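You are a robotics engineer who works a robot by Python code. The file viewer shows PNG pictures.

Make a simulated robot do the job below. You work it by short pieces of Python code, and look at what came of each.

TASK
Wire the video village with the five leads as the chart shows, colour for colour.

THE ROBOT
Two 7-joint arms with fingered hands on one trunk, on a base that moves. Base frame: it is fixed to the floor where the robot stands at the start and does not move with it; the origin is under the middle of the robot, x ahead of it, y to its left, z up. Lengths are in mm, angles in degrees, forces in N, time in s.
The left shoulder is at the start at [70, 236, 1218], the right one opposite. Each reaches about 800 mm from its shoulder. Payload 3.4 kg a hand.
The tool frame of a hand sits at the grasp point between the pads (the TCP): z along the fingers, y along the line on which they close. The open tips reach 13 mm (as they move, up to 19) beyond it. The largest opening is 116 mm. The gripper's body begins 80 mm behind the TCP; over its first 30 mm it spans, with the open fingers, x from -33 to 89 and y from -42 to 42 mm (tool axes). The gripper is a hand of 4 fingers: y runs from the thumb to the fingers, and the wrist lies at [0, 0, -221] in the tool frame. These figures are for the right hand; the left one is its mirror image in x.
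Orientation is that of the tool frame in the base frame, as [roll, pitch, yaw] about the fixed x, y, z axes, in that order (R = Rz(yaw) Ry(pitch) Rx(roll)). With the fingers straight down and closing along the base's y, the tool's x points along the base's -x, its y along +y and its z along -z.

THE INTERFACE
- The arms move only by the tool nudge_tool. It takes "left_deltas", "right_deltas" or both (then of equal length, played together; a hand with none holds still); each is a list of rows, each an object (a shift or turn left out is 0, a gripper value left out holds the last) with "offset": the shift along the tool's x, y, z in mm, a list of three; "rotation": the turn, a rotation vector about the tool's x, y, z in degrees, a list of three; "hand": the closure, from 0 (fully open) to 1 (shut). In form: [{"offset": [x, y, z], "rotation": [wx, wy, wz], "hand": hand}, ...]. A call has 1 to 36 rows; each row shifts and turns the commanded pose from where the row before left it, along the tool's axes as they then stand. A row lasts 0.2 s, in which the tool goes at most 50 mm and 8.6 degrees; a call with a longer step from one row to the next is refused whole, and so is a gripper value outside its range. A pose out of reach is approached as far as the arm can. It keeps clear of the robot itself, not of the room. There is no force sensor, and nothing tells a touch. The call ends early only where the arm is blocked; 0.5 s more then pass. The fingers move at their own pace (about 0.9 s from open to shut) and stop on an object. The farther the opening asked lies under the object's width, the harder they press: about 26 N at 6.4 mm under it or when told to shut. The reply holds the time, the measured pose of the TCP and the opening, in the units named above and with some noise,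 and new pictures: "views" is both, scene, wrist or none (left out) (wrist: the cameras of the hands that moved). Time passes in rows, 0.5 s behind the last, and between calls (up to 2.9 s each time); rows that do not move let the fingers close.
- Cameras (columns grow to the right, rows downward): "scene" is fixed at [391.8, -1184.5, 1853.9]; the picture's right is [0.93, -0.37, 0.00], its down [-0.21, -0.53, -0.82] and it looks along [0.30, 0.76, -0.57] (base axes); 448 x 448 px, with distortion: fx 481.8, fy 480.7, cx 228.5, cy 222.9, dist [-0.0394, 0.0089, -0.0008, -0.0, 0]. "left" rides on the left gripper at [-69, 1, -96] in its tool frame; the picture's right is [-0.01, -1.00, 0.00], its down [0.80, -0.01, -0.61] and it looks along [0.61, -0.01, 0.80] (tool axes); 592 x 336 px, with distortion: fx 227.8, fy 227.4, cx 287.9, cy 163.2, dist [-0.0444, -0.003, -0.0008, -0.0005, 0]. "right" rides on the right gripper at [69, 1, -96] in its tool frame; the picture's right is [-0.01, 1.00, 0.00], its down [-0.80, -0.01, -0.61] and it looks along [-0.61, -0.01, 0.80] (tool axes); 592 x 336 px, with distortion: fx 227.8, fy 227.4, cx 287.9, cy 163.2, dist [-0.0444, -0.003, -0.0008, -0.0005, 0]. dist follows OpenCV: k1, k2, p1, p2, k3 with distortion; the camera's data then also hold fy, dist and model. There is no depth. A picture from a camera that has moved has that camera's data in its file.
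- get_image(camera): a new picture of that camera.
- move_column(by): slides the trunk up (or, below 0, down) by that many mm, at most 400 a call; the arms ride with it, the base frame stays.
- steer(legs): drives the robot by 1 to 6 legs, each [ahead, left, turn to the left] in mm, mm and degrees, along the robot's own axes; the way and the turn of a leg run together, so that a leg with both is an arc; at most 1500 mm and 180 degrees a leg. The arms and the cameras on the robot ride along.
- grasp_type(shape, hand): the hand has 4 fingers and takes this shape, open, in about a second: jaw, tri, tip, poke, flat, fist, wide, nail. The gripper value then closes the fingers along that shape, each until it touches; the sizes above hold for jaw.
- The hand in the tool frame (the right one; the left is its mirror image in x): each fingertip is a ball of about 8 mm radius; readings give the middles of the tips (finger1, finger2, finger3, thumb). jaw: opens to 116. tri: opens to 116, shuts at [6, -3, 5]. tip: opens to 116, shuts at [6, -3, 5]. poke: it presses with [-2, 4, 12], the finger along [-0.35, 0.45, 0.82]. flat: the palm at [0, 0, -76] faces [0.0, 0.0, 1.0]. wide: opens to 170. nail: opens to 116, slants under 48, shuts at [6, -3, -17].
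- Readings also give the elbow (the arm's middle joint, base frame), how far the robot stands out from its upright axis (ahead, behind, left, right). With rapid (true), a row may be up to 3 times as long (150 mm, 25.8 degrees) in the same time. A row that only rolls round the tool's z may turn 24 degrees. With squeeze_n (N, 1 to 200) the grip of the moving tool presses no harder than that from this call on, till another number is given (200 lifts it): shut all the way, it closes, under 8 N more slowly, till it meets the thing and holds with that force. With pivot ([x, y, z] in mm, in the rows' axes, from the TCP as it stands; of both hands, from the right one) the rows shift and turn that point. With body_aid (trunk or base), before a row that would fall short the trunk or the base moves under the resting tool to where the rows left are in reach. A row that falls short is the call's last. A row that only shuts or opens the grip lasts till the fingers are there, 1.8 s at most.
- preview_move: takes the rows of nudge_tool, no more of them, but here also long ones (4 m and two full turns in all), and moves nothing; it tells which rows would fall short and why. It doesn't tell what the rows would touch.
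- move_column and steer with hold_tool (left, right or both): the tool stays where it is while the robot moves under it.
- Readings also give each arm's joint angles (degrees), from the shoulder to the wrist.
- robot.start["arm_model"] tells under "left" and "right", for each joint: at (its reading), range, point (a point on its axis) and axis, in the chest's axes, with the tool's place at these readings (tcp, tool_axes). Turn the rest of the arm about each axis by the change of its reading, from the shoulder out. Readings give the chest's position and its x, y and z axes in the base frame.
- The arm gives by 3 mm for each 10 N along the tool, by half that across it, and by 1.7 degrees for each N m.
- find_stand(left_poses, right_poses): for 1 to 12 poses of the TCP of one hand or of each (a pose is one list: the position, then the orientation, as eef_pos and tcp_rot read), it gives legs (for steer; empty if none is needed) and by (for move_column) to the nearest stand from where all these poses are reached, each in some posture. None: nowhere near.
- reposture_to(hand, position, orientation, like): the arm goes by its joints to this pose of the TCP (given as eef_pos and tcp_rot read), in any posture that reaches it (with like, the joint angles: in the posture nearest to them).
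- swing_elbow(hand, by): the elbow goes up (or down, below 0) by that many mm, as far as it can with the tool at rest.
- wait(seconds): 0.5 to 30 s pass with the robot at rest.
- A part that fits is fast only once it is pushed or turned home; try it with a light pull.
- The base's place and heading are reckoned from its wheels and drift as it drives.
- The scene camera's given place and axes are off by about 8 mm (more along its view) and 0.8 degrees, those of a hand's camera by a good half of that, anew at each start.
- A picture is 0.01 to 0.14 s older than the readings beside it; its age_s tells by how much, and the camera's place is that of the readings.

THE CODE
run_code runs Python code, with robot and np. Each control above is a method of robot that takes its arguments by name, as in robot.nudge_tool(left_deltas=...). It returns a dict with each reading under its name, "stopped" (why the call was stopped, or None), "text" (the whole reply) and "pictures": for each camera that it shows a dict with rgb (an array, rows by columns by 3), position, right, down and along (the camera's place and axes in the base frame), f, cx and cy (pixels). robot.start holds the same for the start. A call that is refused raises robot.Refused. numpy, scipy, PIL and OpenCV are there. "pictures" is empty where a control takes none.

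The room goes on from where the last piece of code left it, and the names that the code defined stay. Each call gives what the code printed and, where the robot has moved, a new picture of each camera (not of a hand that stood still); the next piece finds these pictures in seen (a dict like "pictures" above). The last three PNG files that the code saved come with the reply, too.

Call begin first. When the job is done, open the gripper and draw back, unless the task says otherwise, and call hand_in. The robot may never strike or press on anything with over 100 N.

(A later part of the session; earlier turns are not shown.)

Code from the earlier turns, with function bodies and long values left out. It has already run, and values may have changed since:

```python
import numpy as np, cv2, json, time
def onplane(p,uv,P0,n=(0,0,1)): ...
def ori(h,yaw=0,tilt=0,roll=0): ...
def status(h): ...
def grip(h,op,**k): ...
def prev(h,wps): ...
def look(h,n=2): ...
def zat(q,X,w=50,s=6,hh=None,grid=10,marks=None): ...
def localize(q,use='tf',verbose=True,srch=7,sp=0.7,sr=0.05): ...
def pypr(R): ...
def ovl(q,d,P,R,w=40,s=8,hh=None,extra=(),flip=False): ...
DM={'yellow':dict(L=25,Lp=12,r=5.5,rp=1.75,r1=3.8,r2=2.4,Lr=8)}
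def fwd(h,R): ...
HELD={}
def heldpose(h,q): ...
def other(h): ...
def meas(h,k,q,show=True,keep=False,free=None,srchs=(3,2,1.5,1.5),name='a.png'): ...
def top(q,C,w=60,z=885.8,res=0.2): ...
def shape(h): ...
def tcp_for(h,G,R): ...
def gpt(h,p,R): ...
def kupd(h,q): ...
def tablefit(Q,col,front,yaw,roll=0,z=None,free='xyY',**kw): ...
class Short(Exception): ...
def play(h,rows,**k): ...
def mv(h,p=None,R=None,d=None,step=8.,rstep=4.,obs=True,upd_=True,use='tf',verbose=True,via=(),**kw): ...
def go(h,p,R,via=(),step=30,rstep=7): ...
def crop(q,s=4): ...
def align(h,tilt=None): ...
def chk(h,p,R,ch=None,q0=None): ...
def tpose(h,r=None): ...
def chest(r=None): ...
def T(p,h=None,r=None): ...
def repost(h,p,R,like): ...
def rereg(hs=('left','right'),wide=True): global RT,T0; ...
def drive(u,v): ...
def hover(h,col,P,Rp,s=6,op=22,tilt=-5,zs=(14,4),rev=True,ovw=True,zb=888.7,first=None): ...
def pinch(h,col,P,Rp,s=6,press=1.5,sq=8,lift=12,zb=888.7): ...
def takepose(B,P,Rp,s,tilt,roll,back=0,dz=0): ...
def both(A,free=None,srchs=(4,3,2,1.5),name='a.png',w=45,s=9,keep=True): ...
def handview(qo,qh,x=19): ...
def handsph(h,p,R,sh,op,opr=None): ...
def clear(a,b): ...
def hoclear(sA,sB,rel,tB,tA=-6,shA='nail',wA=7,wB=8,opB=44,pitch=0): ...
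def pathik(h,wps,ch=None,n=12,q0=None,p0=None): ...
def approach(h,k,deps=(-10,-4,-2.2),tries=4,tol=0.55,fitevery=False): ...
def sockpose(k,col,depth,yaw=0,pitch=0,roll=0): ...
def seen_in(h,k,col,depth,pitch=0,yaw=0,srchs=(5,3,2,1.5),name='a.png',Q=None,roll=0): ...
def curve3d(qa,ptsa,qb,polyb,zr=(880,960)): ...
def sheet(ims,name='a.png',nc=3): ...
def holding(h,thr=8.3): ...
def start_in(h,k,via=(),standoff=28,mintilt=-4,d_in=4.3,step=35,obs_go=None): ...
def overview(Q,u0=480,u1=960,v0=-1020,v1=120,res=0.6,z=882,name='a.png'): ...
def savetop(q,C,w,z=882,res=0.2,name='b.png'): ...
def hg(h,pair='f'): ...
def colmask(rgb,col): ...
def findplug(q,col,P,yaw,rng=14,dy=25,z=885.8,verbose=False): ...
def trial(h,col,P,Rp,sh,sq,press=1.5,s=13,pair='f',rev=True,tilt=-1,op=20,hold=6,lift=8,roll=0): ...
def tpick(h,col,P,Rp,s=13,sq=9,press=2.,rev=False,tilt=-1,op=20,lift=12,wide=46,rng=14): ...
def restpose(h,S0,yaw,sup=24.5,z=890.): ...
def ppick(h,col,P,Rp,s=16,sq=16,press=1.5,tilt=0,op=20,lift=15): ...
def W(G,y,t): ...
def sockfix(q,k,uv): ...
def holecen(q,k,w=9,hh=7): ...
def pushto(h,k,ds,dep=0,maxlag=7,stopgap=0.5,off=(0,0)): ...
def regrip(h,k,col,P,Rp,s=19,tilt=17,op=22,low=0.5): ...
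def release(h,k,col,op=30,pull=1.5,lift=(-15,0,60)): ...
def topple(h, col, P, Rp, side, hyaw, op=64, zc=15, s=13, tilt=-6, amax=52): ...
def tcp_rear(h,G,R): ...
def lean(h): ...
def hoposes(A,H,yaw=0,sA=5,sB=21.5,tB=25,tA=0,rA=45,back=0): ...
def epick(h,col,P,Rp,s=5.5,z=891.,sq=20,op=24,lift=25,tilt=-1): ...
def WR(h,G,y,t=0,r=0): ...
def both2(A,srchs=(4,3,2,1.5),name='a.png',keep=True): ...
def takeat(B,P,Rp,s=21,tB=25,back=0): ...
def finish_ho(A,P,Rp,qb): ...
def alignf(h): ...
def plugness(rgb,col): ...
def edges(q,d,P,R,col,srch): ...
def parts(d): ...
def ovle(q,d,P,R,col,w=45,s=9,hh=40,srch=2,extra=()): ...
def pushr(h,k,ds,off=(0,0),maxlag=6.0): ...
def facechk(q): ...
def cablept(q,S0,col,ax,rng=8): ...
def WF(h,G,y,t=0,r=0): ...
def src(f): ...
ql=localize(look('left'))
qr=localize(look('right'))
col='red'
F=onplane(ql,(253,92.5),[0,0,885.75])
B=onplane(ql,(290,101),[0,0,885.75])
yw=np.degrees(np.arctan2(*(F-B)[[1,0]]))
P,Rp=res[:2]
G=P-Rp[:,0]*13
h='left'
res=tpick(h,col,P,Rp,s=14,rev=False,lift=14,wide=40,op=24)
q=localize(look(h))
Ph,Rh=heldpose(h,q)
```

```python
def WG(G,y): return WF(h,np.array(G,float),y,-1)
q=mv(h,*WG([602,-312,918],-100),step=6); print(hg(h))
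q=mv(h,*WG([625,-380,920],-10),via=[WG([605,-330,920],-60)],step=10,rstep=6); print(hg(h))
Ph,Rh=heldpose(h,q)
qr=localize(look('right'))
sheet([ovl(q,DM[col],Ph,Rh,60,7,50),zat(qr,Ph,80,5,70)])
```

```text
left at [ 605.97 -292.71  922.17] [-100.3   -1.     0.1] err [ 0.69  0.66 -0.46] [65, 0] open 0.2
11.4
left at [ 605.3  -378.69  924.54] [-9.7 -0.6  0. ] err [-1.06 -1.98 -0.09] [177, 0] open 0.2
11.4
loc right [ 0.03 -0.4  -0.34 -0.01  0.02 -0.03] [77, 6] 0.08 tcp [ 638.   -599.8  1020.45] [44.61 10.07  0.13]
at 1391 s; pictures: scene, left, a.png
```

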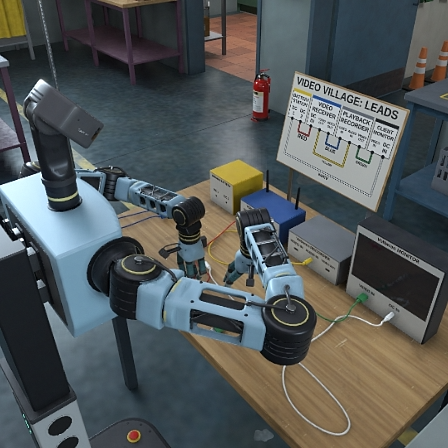

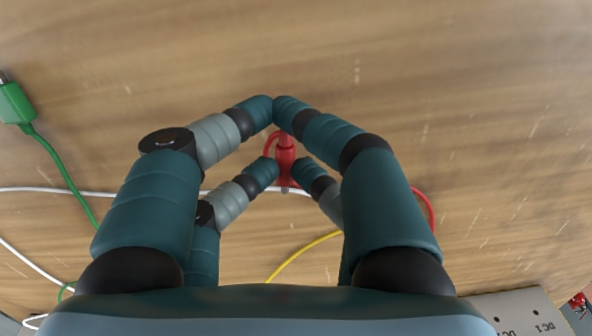

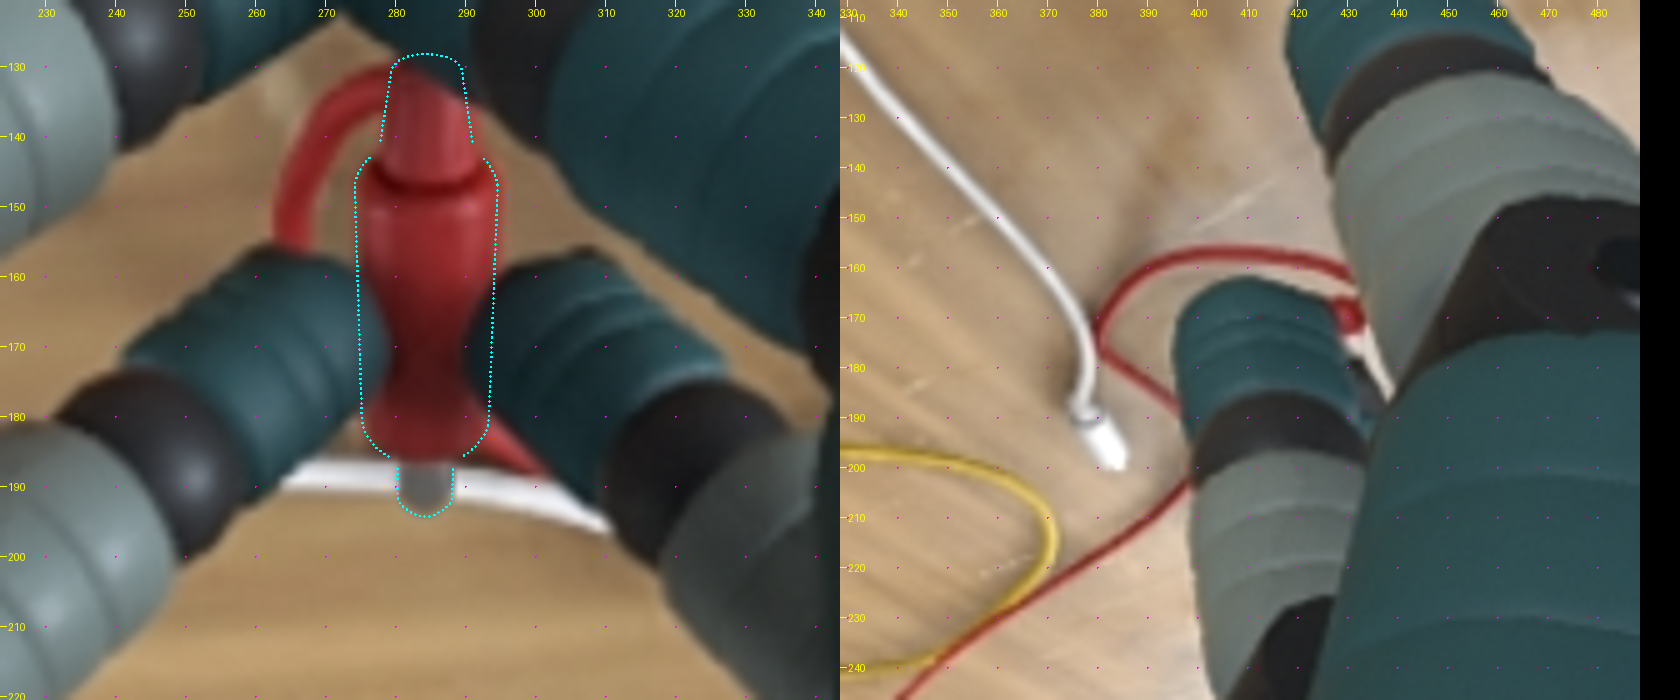

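```python
go('right',[610,-520,950],ori('right',80,38),via=[([625,-560,990],ori('right',65,25))])
qr=localize(look('right'))
sheet([zat(qr,Ph-[10,0,15],90,9,55)])
```

```text
right p [ 610.8 -518.6  950. ] ytr [80.2 37.9  0.1] open 115.3 q [60.9, 66.2, -85.1, 125.2, 85.1, -44.3, -118.6] elb [ 421. -892. 1192.] chest [ 234. -420. 1256.] t 1395.6
loc right [ 0.67 -0.3  -0.48  0.03 -0.03 -0.03] [31, 0] 0.08 tcp [ 611.57 -519.24  949.05] [80.14 37.92  0.1 ]
at 1396 s; pictures: scene, right, a.png
```

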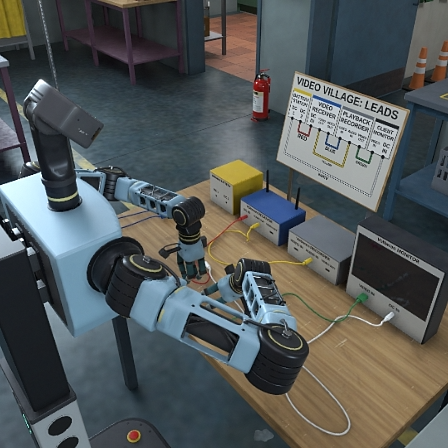

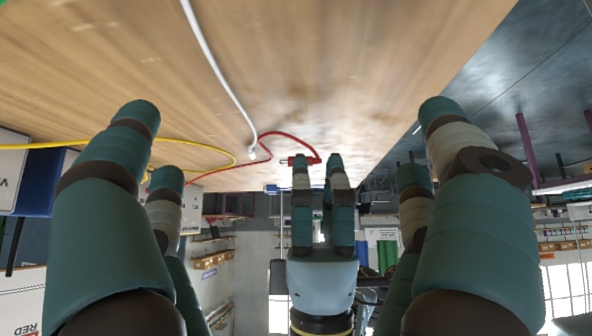

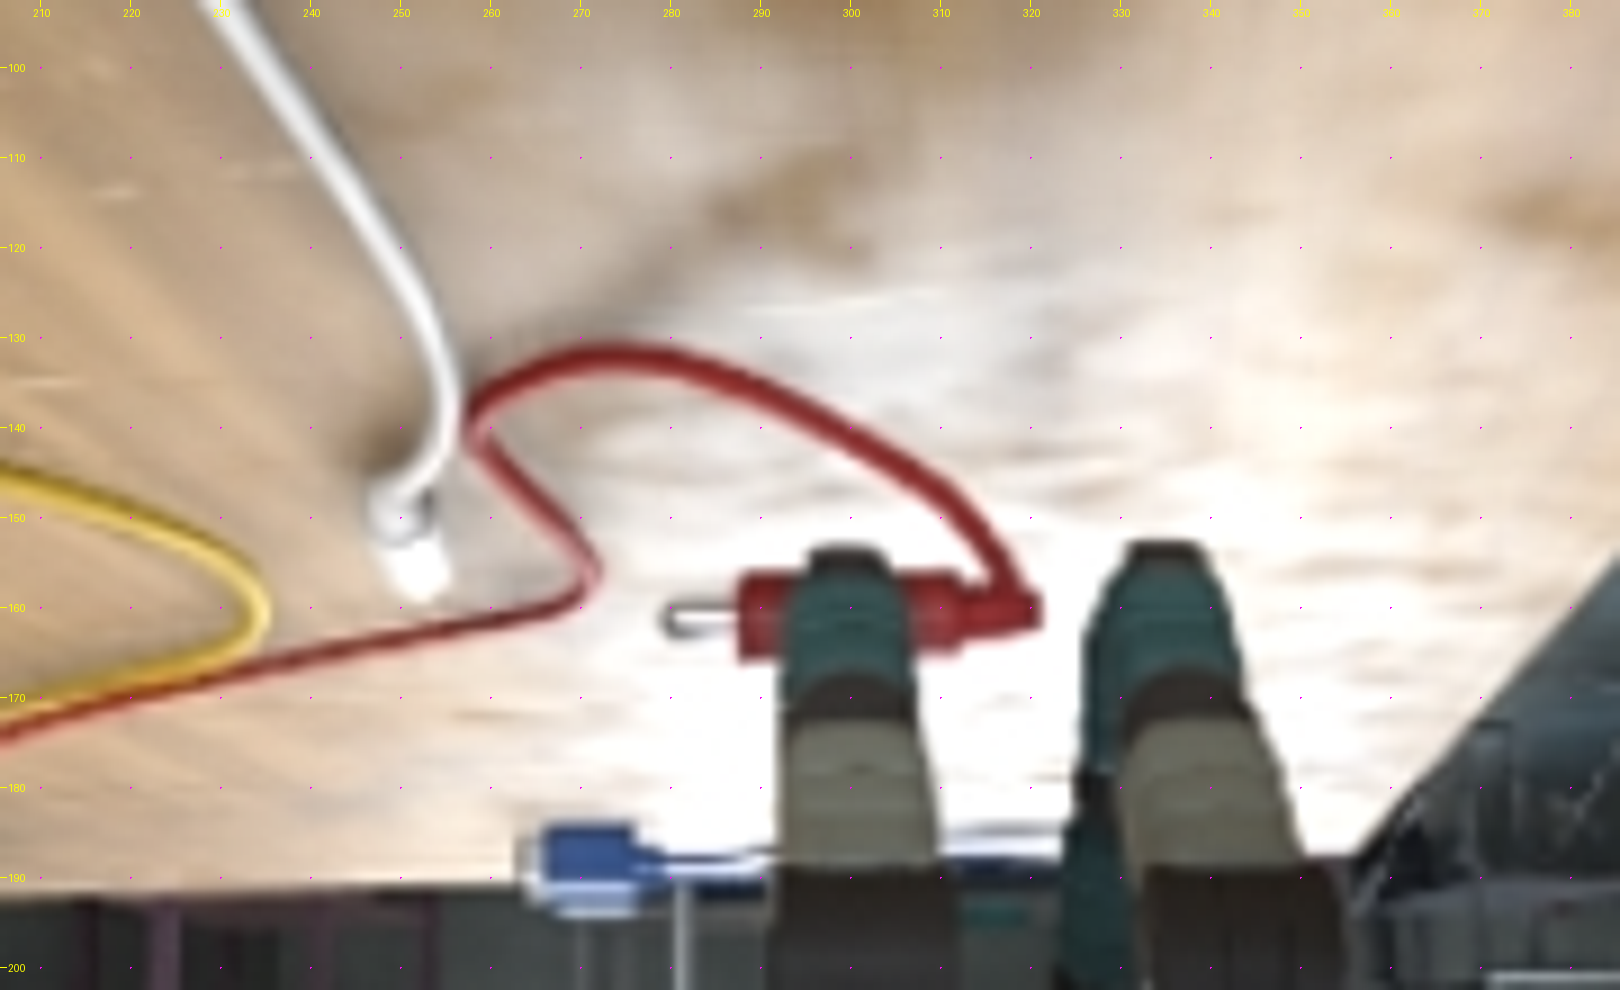

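```python
go('right',[740,-560,965],ori('right',80,35),via=[([640,-560,965],ori('right',80,36))])
q=mv(h,*WG([720,-420,925],20),via=[WG([660,-420,925],0)],step=10,rstep=6); print(hg(h))
Ph,Rh=heldpose(h,q)
qr=localize(look('right'))
sheet([zat(q,Ph,100,4,100),zat(qr,Ph-[10,0,15],90,6,60)])
```

```text
right p [ 739.2 -560.8  961.8] ytr [80.2 35.3  0.4] open 115.3 q [67.8, 53.6, -80.4, 94.9, 102.4, -57.0, -138.7] elb [ 472. -853. 1188.] chest [ 233. -422. 1255.] t 1400.2
left at [ 702.86 -426.88  929.91] [19.9 -1.2 -0. ] err [ 0.64 -0.41  0.28] [73, 4] open 0.2
11.4
loc right [ 0.17 -0.84 -0.31 -0.02 -0.02 -0.1 ] [43, 4] 0.13 tcp [ 738.54 -562.33  961.76] [80.   35.36  0.37]
at 1406 s; pictures: scene, right, left, a.png
```

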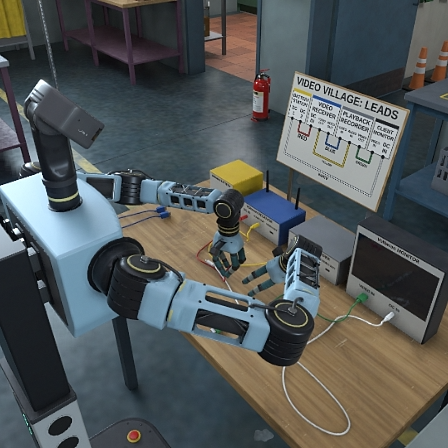

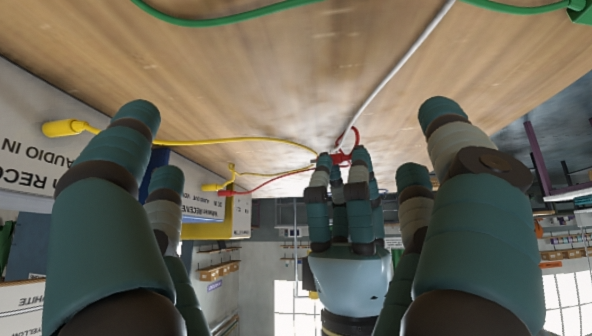

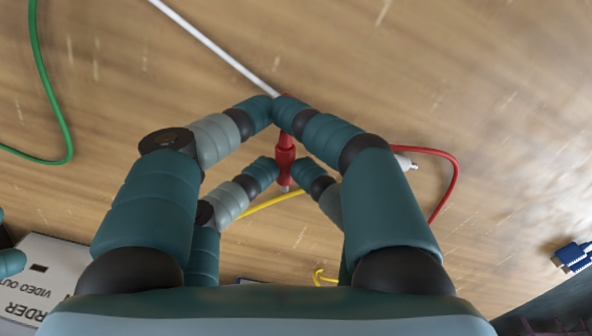

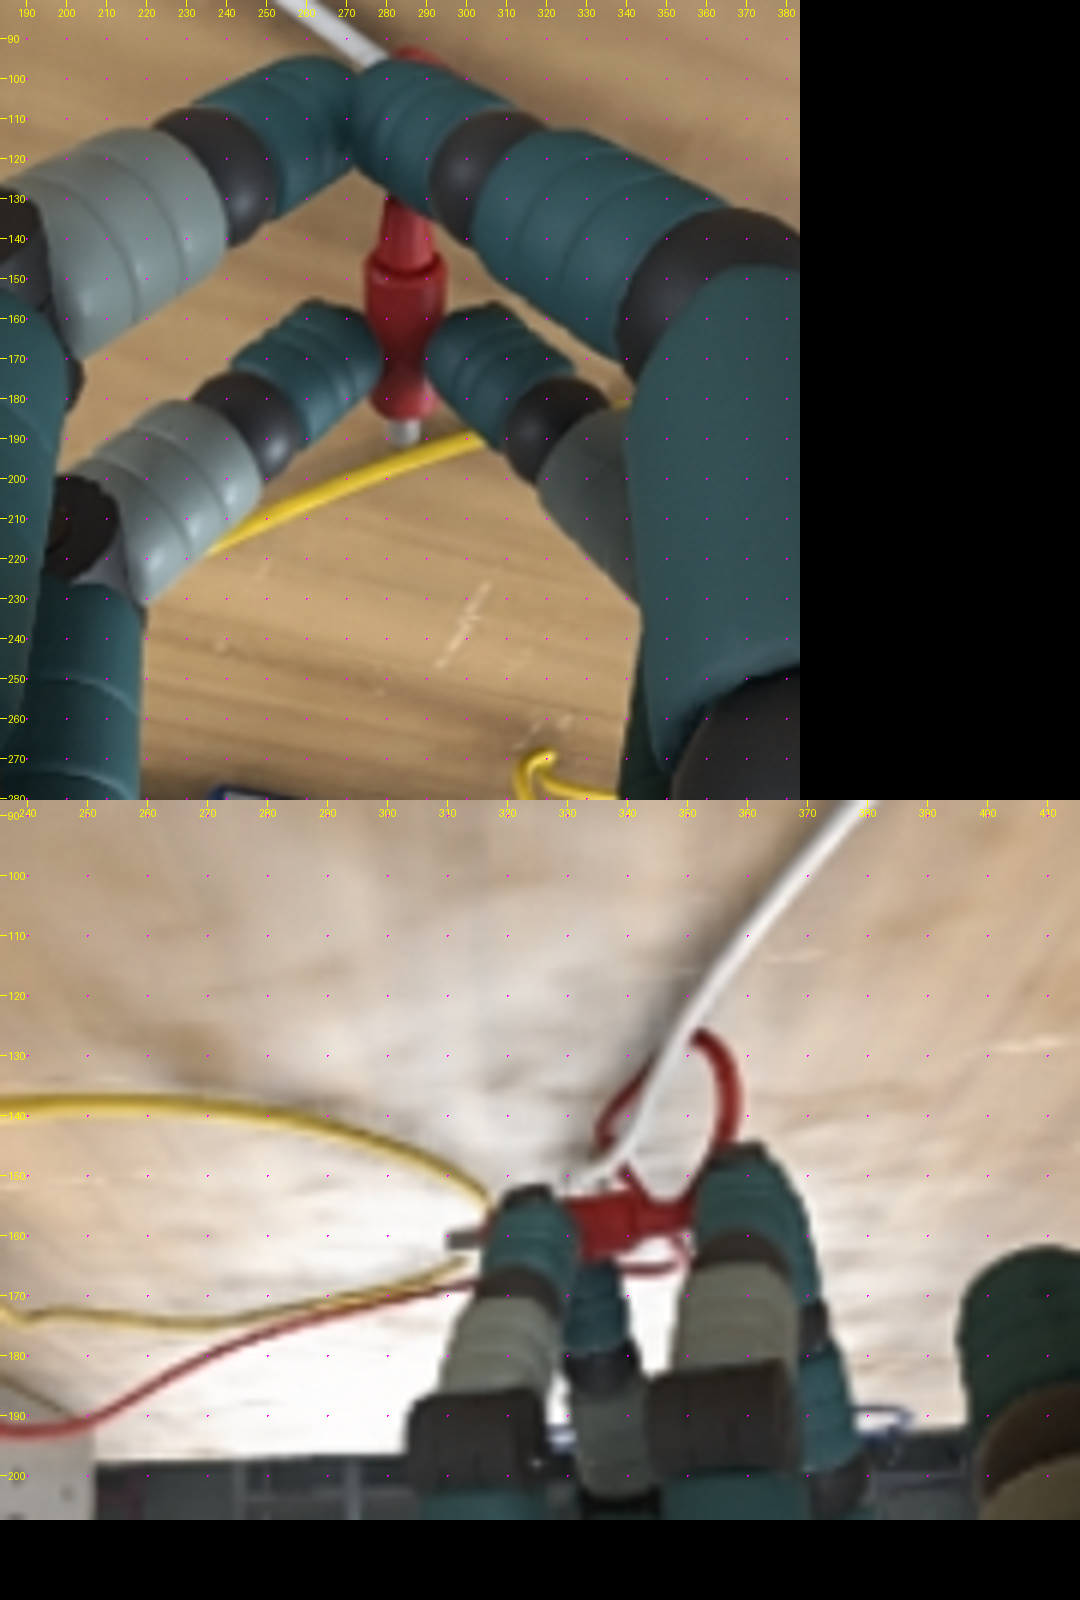

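```python
q=mv(h,*WG([655,-440,922],0),step=8,rstep=5); print(hg(h))
Ph,Rh=heldpose(h,q)
go('right',[700,-570,965],ori('right',80,15))
qr=localize(look('right'))
sheet([zat(q,Ph,60,7,50),zat(qr,Ph+[20,40,-30],70,7,50)])
```

```text
left at [ 636.94 -440.44  926.04] [ 0.1 -0.9  0.2] err [ 0.86 -0.44 -0.59] [96, 0] open 0.2
11.4
right p [ 701.6 -570.6  964.6] ytr [79.9 15.  -0.2] open 115.3 q [76.3, 50.8, -86.6, 104.5, 86.4, -71.6, -117.8] elb [ 487. -849. 1211.] chest [ 233. -420. 1256.] t 1413.8
loc right [ 0.46 -0.65 -0.12 -0.04  0.08  0.01] [39, 5] 0.11 tcp [ 701.92 -571.47  964.91] [79.84 14.97 -0.08]
at 1414 s; pictures: scene, right, left, a.png
```

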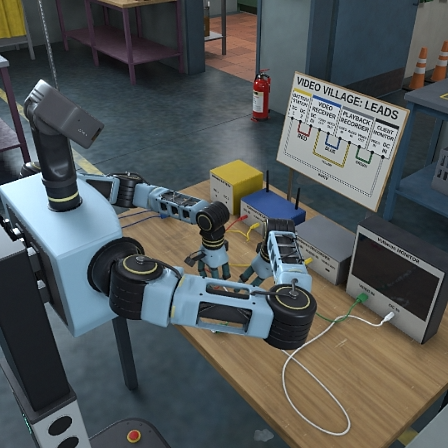

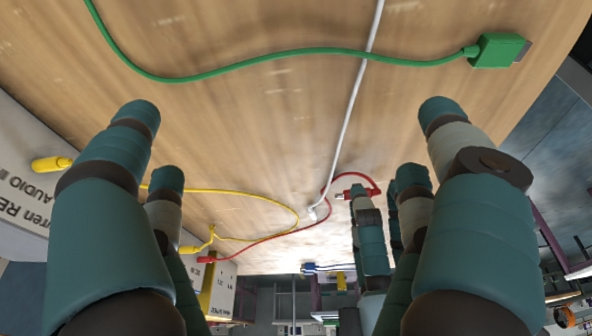

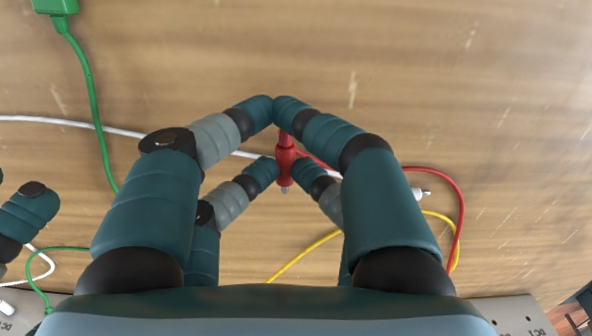

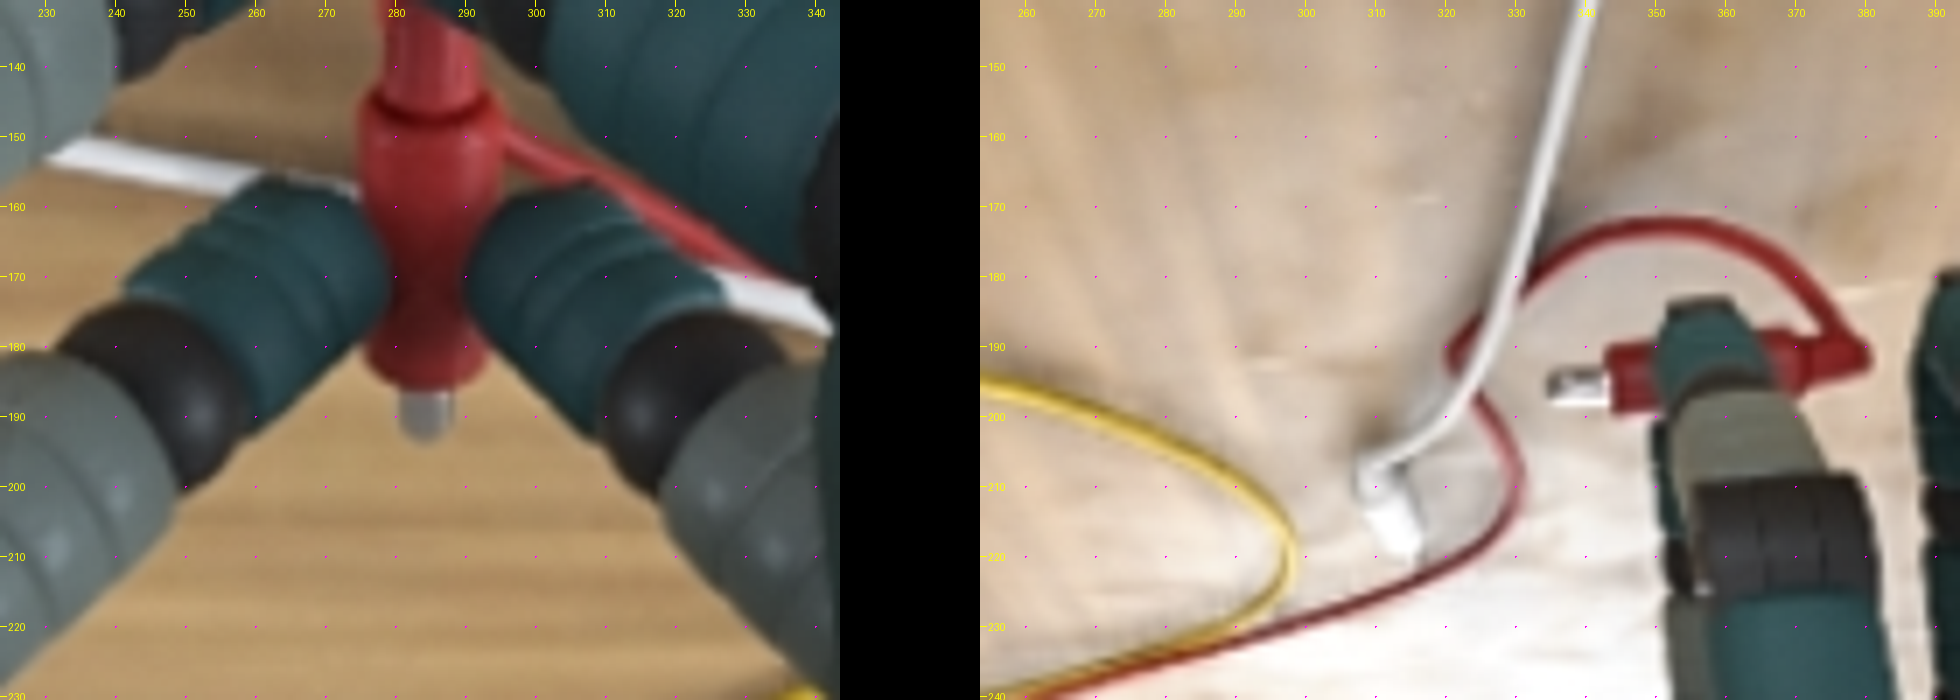

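```python
go('right',[690,-590,1020],ori('right',45,10))
q=mv(h,*WG([600,-280,922],65),via=[WG([610,-390,922],20)],step=10,rstep=6); print(hg(h))
q=mv(h,*WG([640,-60,922],85),via=[WG([610,-170,922],80)],step=12,rstep=6); print(hg(h))
Ph,Rh=heldpose(h,q)
savetop(q,[650,10],140,882,0.15,'b.png')
sheet([ovl(q,DM[col],Ph,Rh,60,7,50)])
```

```text
right p [ 690.4 -589.9 1019.9] ytr [44.8  9.7 -0.1] open 115.3 q [83.1, 53.6, -85.2, 113.3, 83.4, -81.6, -75.5] elb [ 484. -857. 1235.] chest [ 232. -422. 1256.] t 1418.0
left at [ 591.6  -296.44  927.52] [65.1 -1.5 -0.1] err [-0.4   0.71  0.89] [60, 2] open 0.2
6.3999999999999995
left at [639.02 -79.43 926.49] [84.7 -0.9  0.1] err [ 0.67 -0.58 -0.14] [103, 0] open 0.2
6.05
at 1428 s; pictures: scene, right, left, b.png, a.png
```

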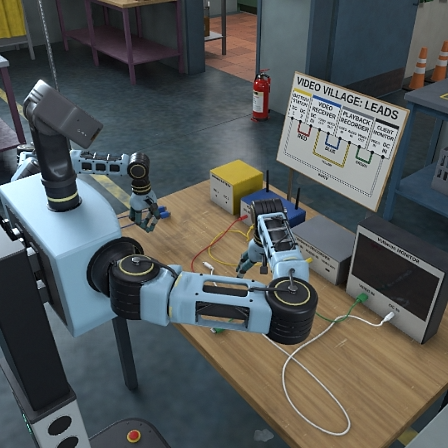

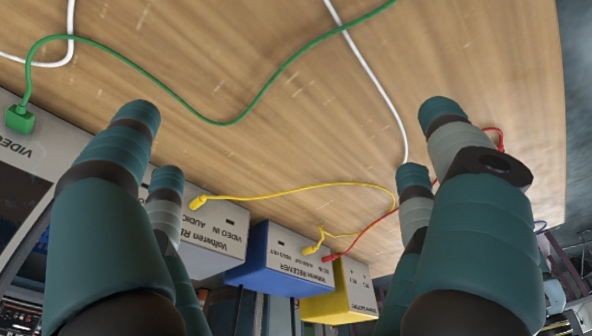

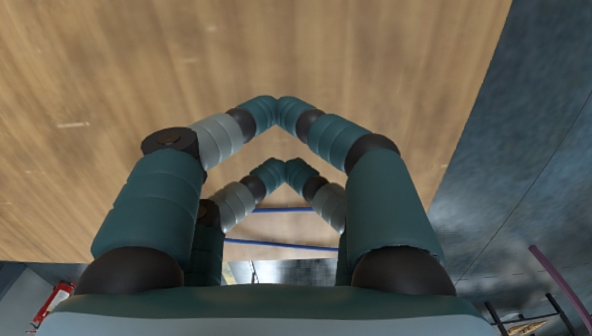

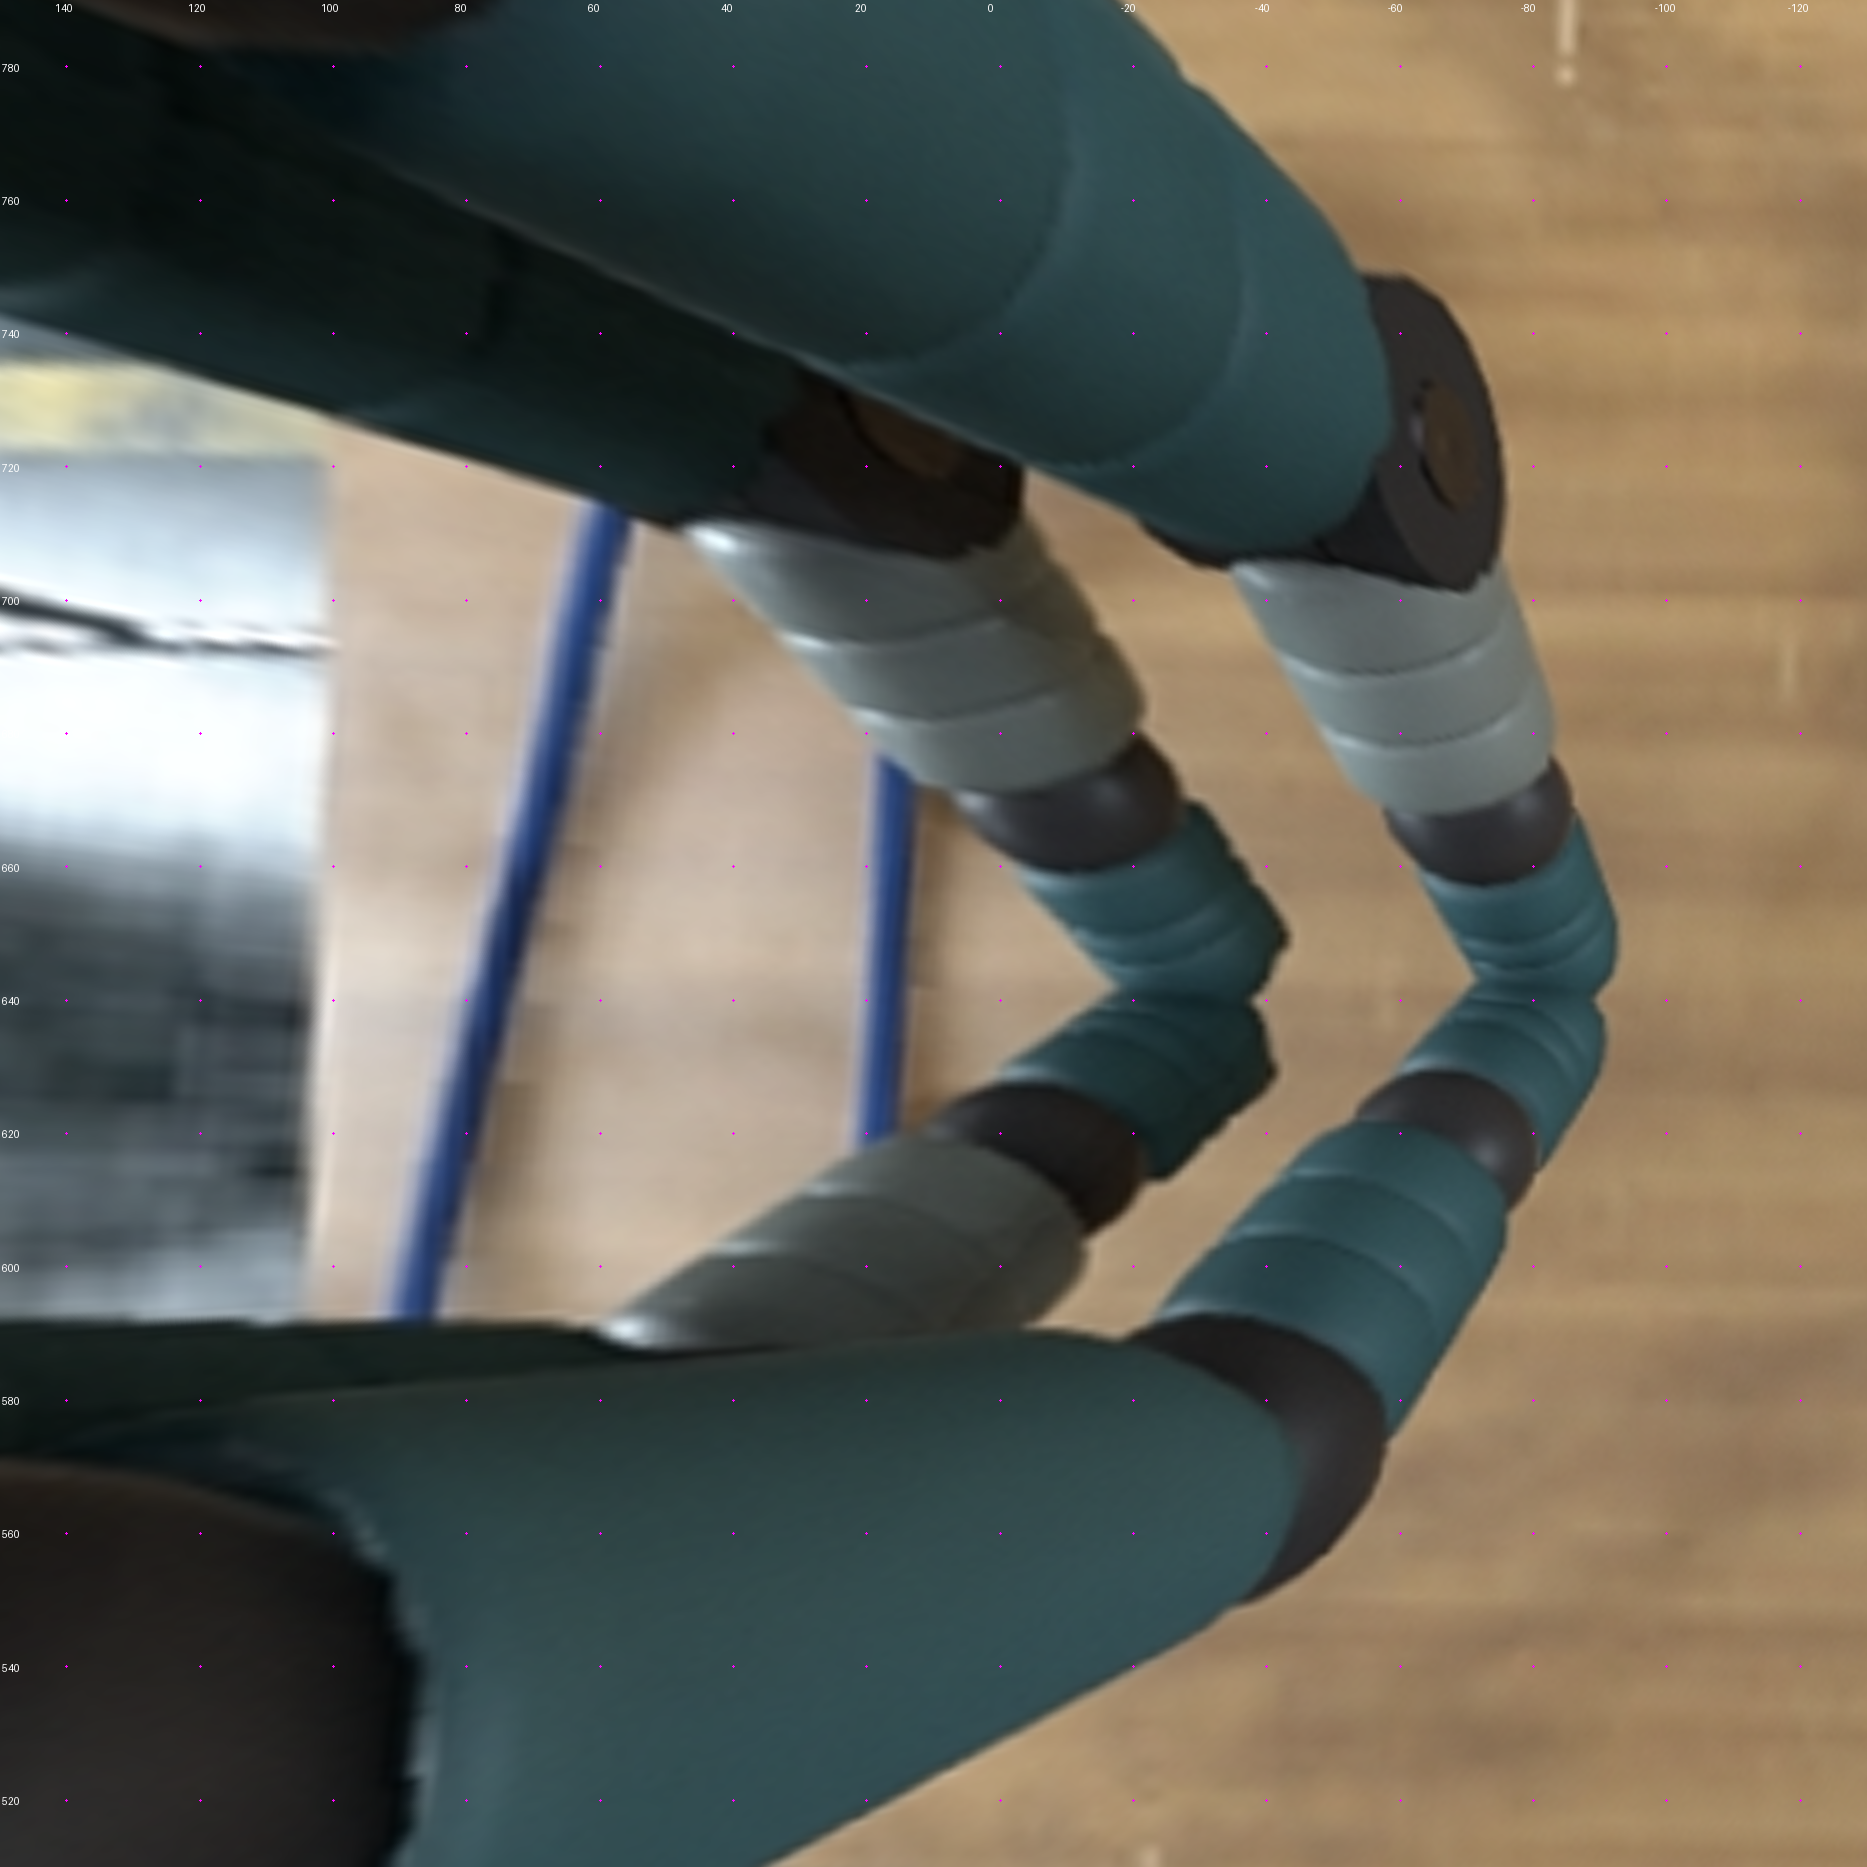

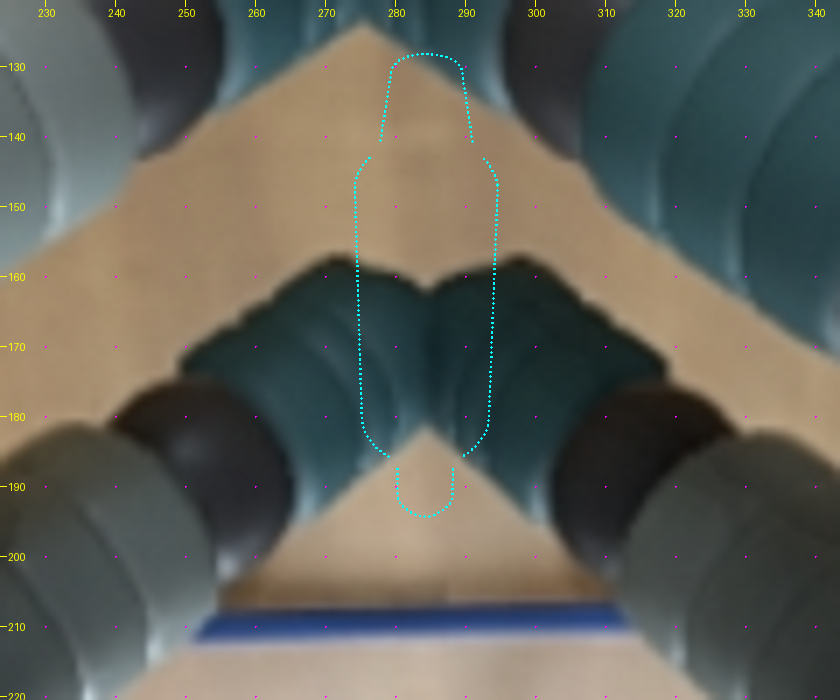

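```python
HELD.pop(h,None)
go(h,[630,-150,980],ori(h,50,-5))
grip(h,116)
go(h,[630,-290,965],ori(h,0,-12))
ql=localize(look('left')); qr=localize(look('right'))
overview([ql],u0=510,u1=800,v0=-480,v1=-120,res=0.25)
```

```text
left p [ 633.3 -147.5  980.3] ytr [50.4 -4.8  0.2] open 0.2 q [49.4, 68.4, -54.5, 117.8, 81.0, -93.4, 5.7] elb [ 412.   65. 1190.] chest [ 232. -421. 1255.] t 1429.0
left p [ 627.2 -292.1  966.1] ytr [ -0.4 -11.9   0.2] open 116.3 q [60.6, 38.7, -68.8, 106.8, 79.4, -103.3, -25.6] elb [ 511.  -35. 1150.] chest [ 232. -420. 1256.] t 1432.7
loc left [-0.43 -1.4  -0.4  -0.05  0.02 -0.05] [129, 0] 0.09 tcp [ 626.99 -292.83  966.15] [ -0.33 -11.91   0.09]
loc right [ 0.47  0.12  0.32 -0.04 -0.01 -0.05] [97, 10] 0.09 tcp [ 689.45 -590.34 1019.96] [44.86  9.52 -0.08]
at 1433 s; pictures: scene, left, a.png
```

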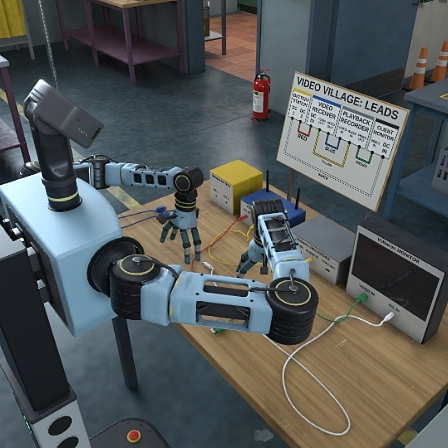

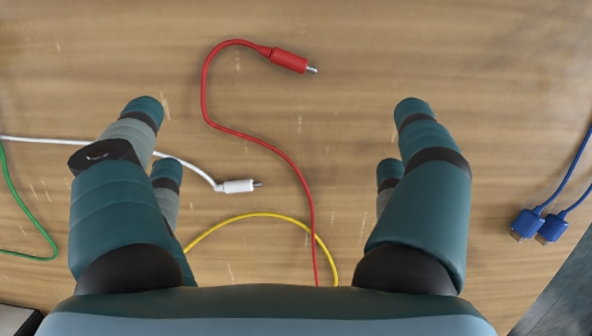

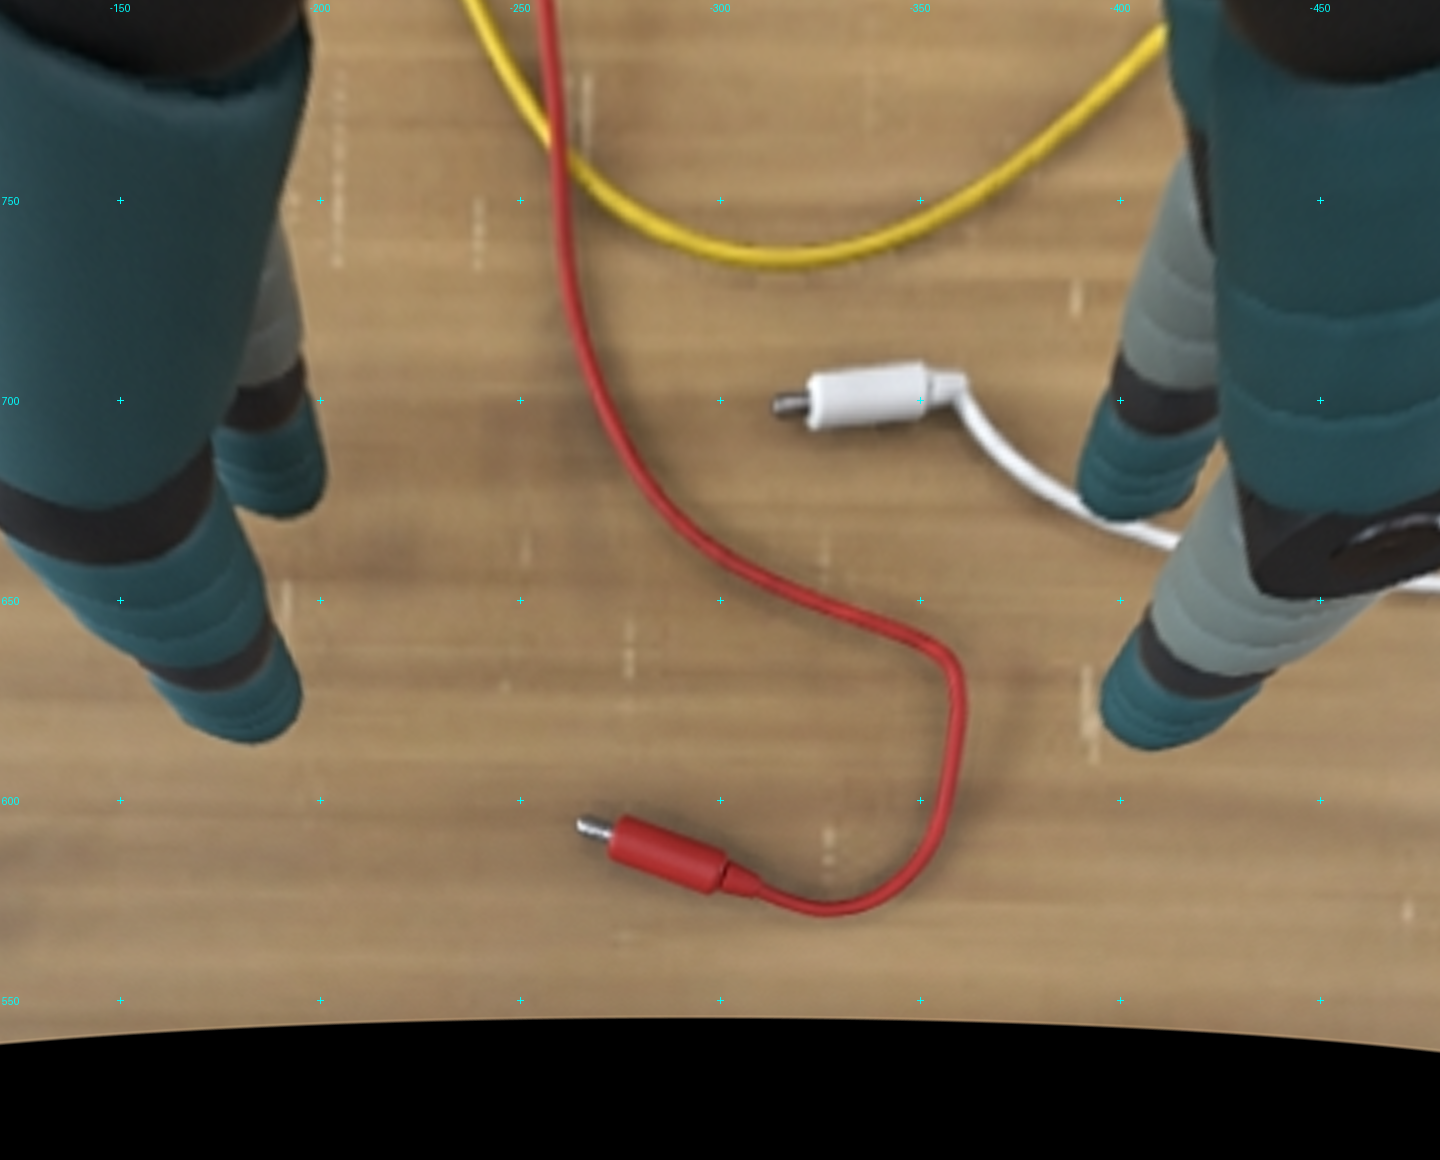

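```python
P,Rp=tablefit([ql],col,[591.5,-274],70)
G=P-Rp[:,0]*13
go(h,*WF(h,G+[0,0,50],70,-8))
res=tpick(h,col,P,Rp,s=14,rev=False,lift=12,wide=40,op=22,tilt=-8)
q=res[0]; Ph,Rh=heldpose(h,q)
sheet([ovl(q,DM[col],Ph,Rh,60,7,50)]); print(hg(h))
```

```text
plug [ 590.98 -273.79  885.75] [69.9 -0.   0. ] tip [ 594.41 -264.39  885.75] n [90] res 0.13 sd [0.05 0.08 0.15] {}
left p [ 581.  -302.6  943.8] ytr [70.3 -8.2 -0.2] open 116.3 q [47.8, 48.2, -64.6, 125.8, 68.5, -92.5, 50.5] elb [ 465.    4. 1130.] chest [ 232. -419. 1255.] t 1435.5
found [1225.8  591.  -273.8   69.9]
plug [ 590.87 -273.77  885.75] [69.9 -0.   0. ] tip [ 594.31 -264.38  885.75] n [80] res 0.11 sd [0.05 0.1  0.14] {}
plug [ 589.81 -273.63  897.23] [69.9 -1.5  0. ] tip [ 593.24 -264.24  896.97] n [67] res 0.2 sd [0.08 0.15 0.24 0.15 0.78] {}
halfgap 11.6 11.6
11.6
at 1445 s; pictures: scene, left, a.png
```

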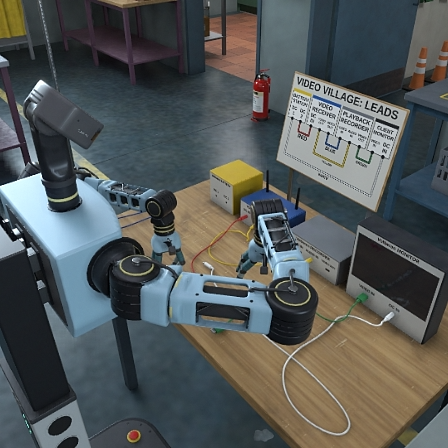

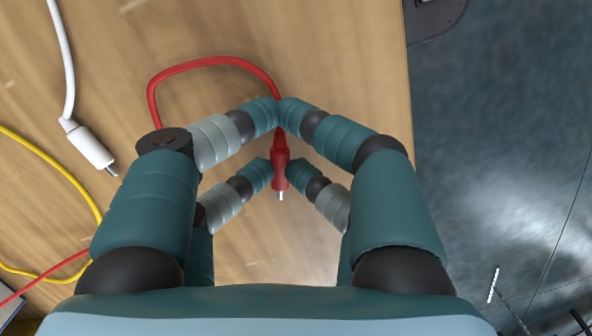

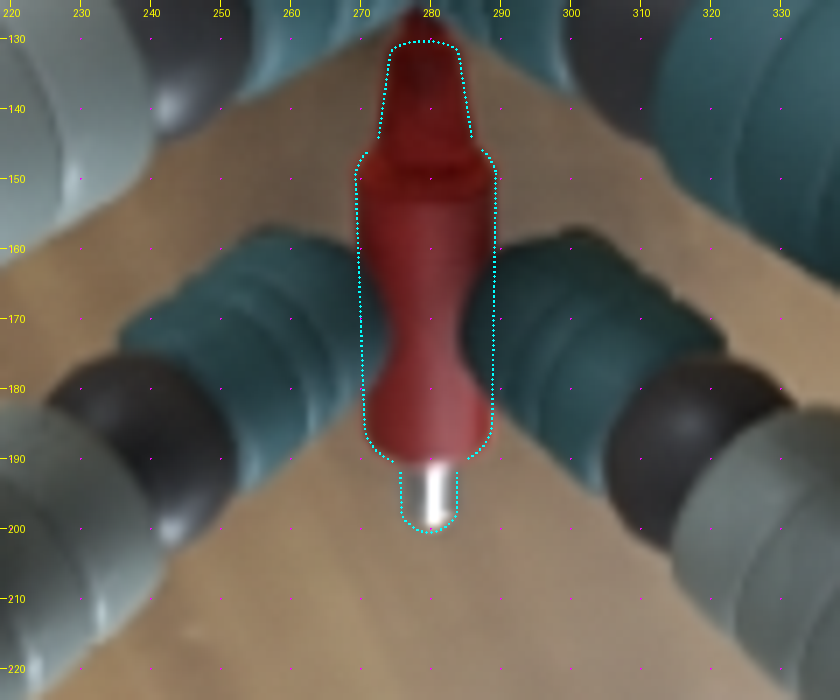

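```python
def WG(G,y,t=-8): return WF(h,np.array(G,float),y,t)
z0=gpt(h,q['tp'],q['tR'])[2]; print(z0)
for Gx,y in [([612,-210],76),([630,-120],84),([642,-30],87)]:
    q=mv(h,*WG(Gx+[z0],y),step=8,rstep=3); print(hg(h))
    if hg(h)<9: break
Ph,Rh=heldpose(h,q)
savetop(q,[645,5],60,882,0.15,'b.png')
sheet([ovl(q,DM[col],Ph,Rh,60,7,50)])
```

```text
901.194281514165
left at [ 607.46 -226.57  908.32] [76.  -8.2  0.1] err [-0.13  1.11  0.22] [64, 0] open 0.0
5.4
at 1448 s; pictures: scene, left, b.png, a.png
```

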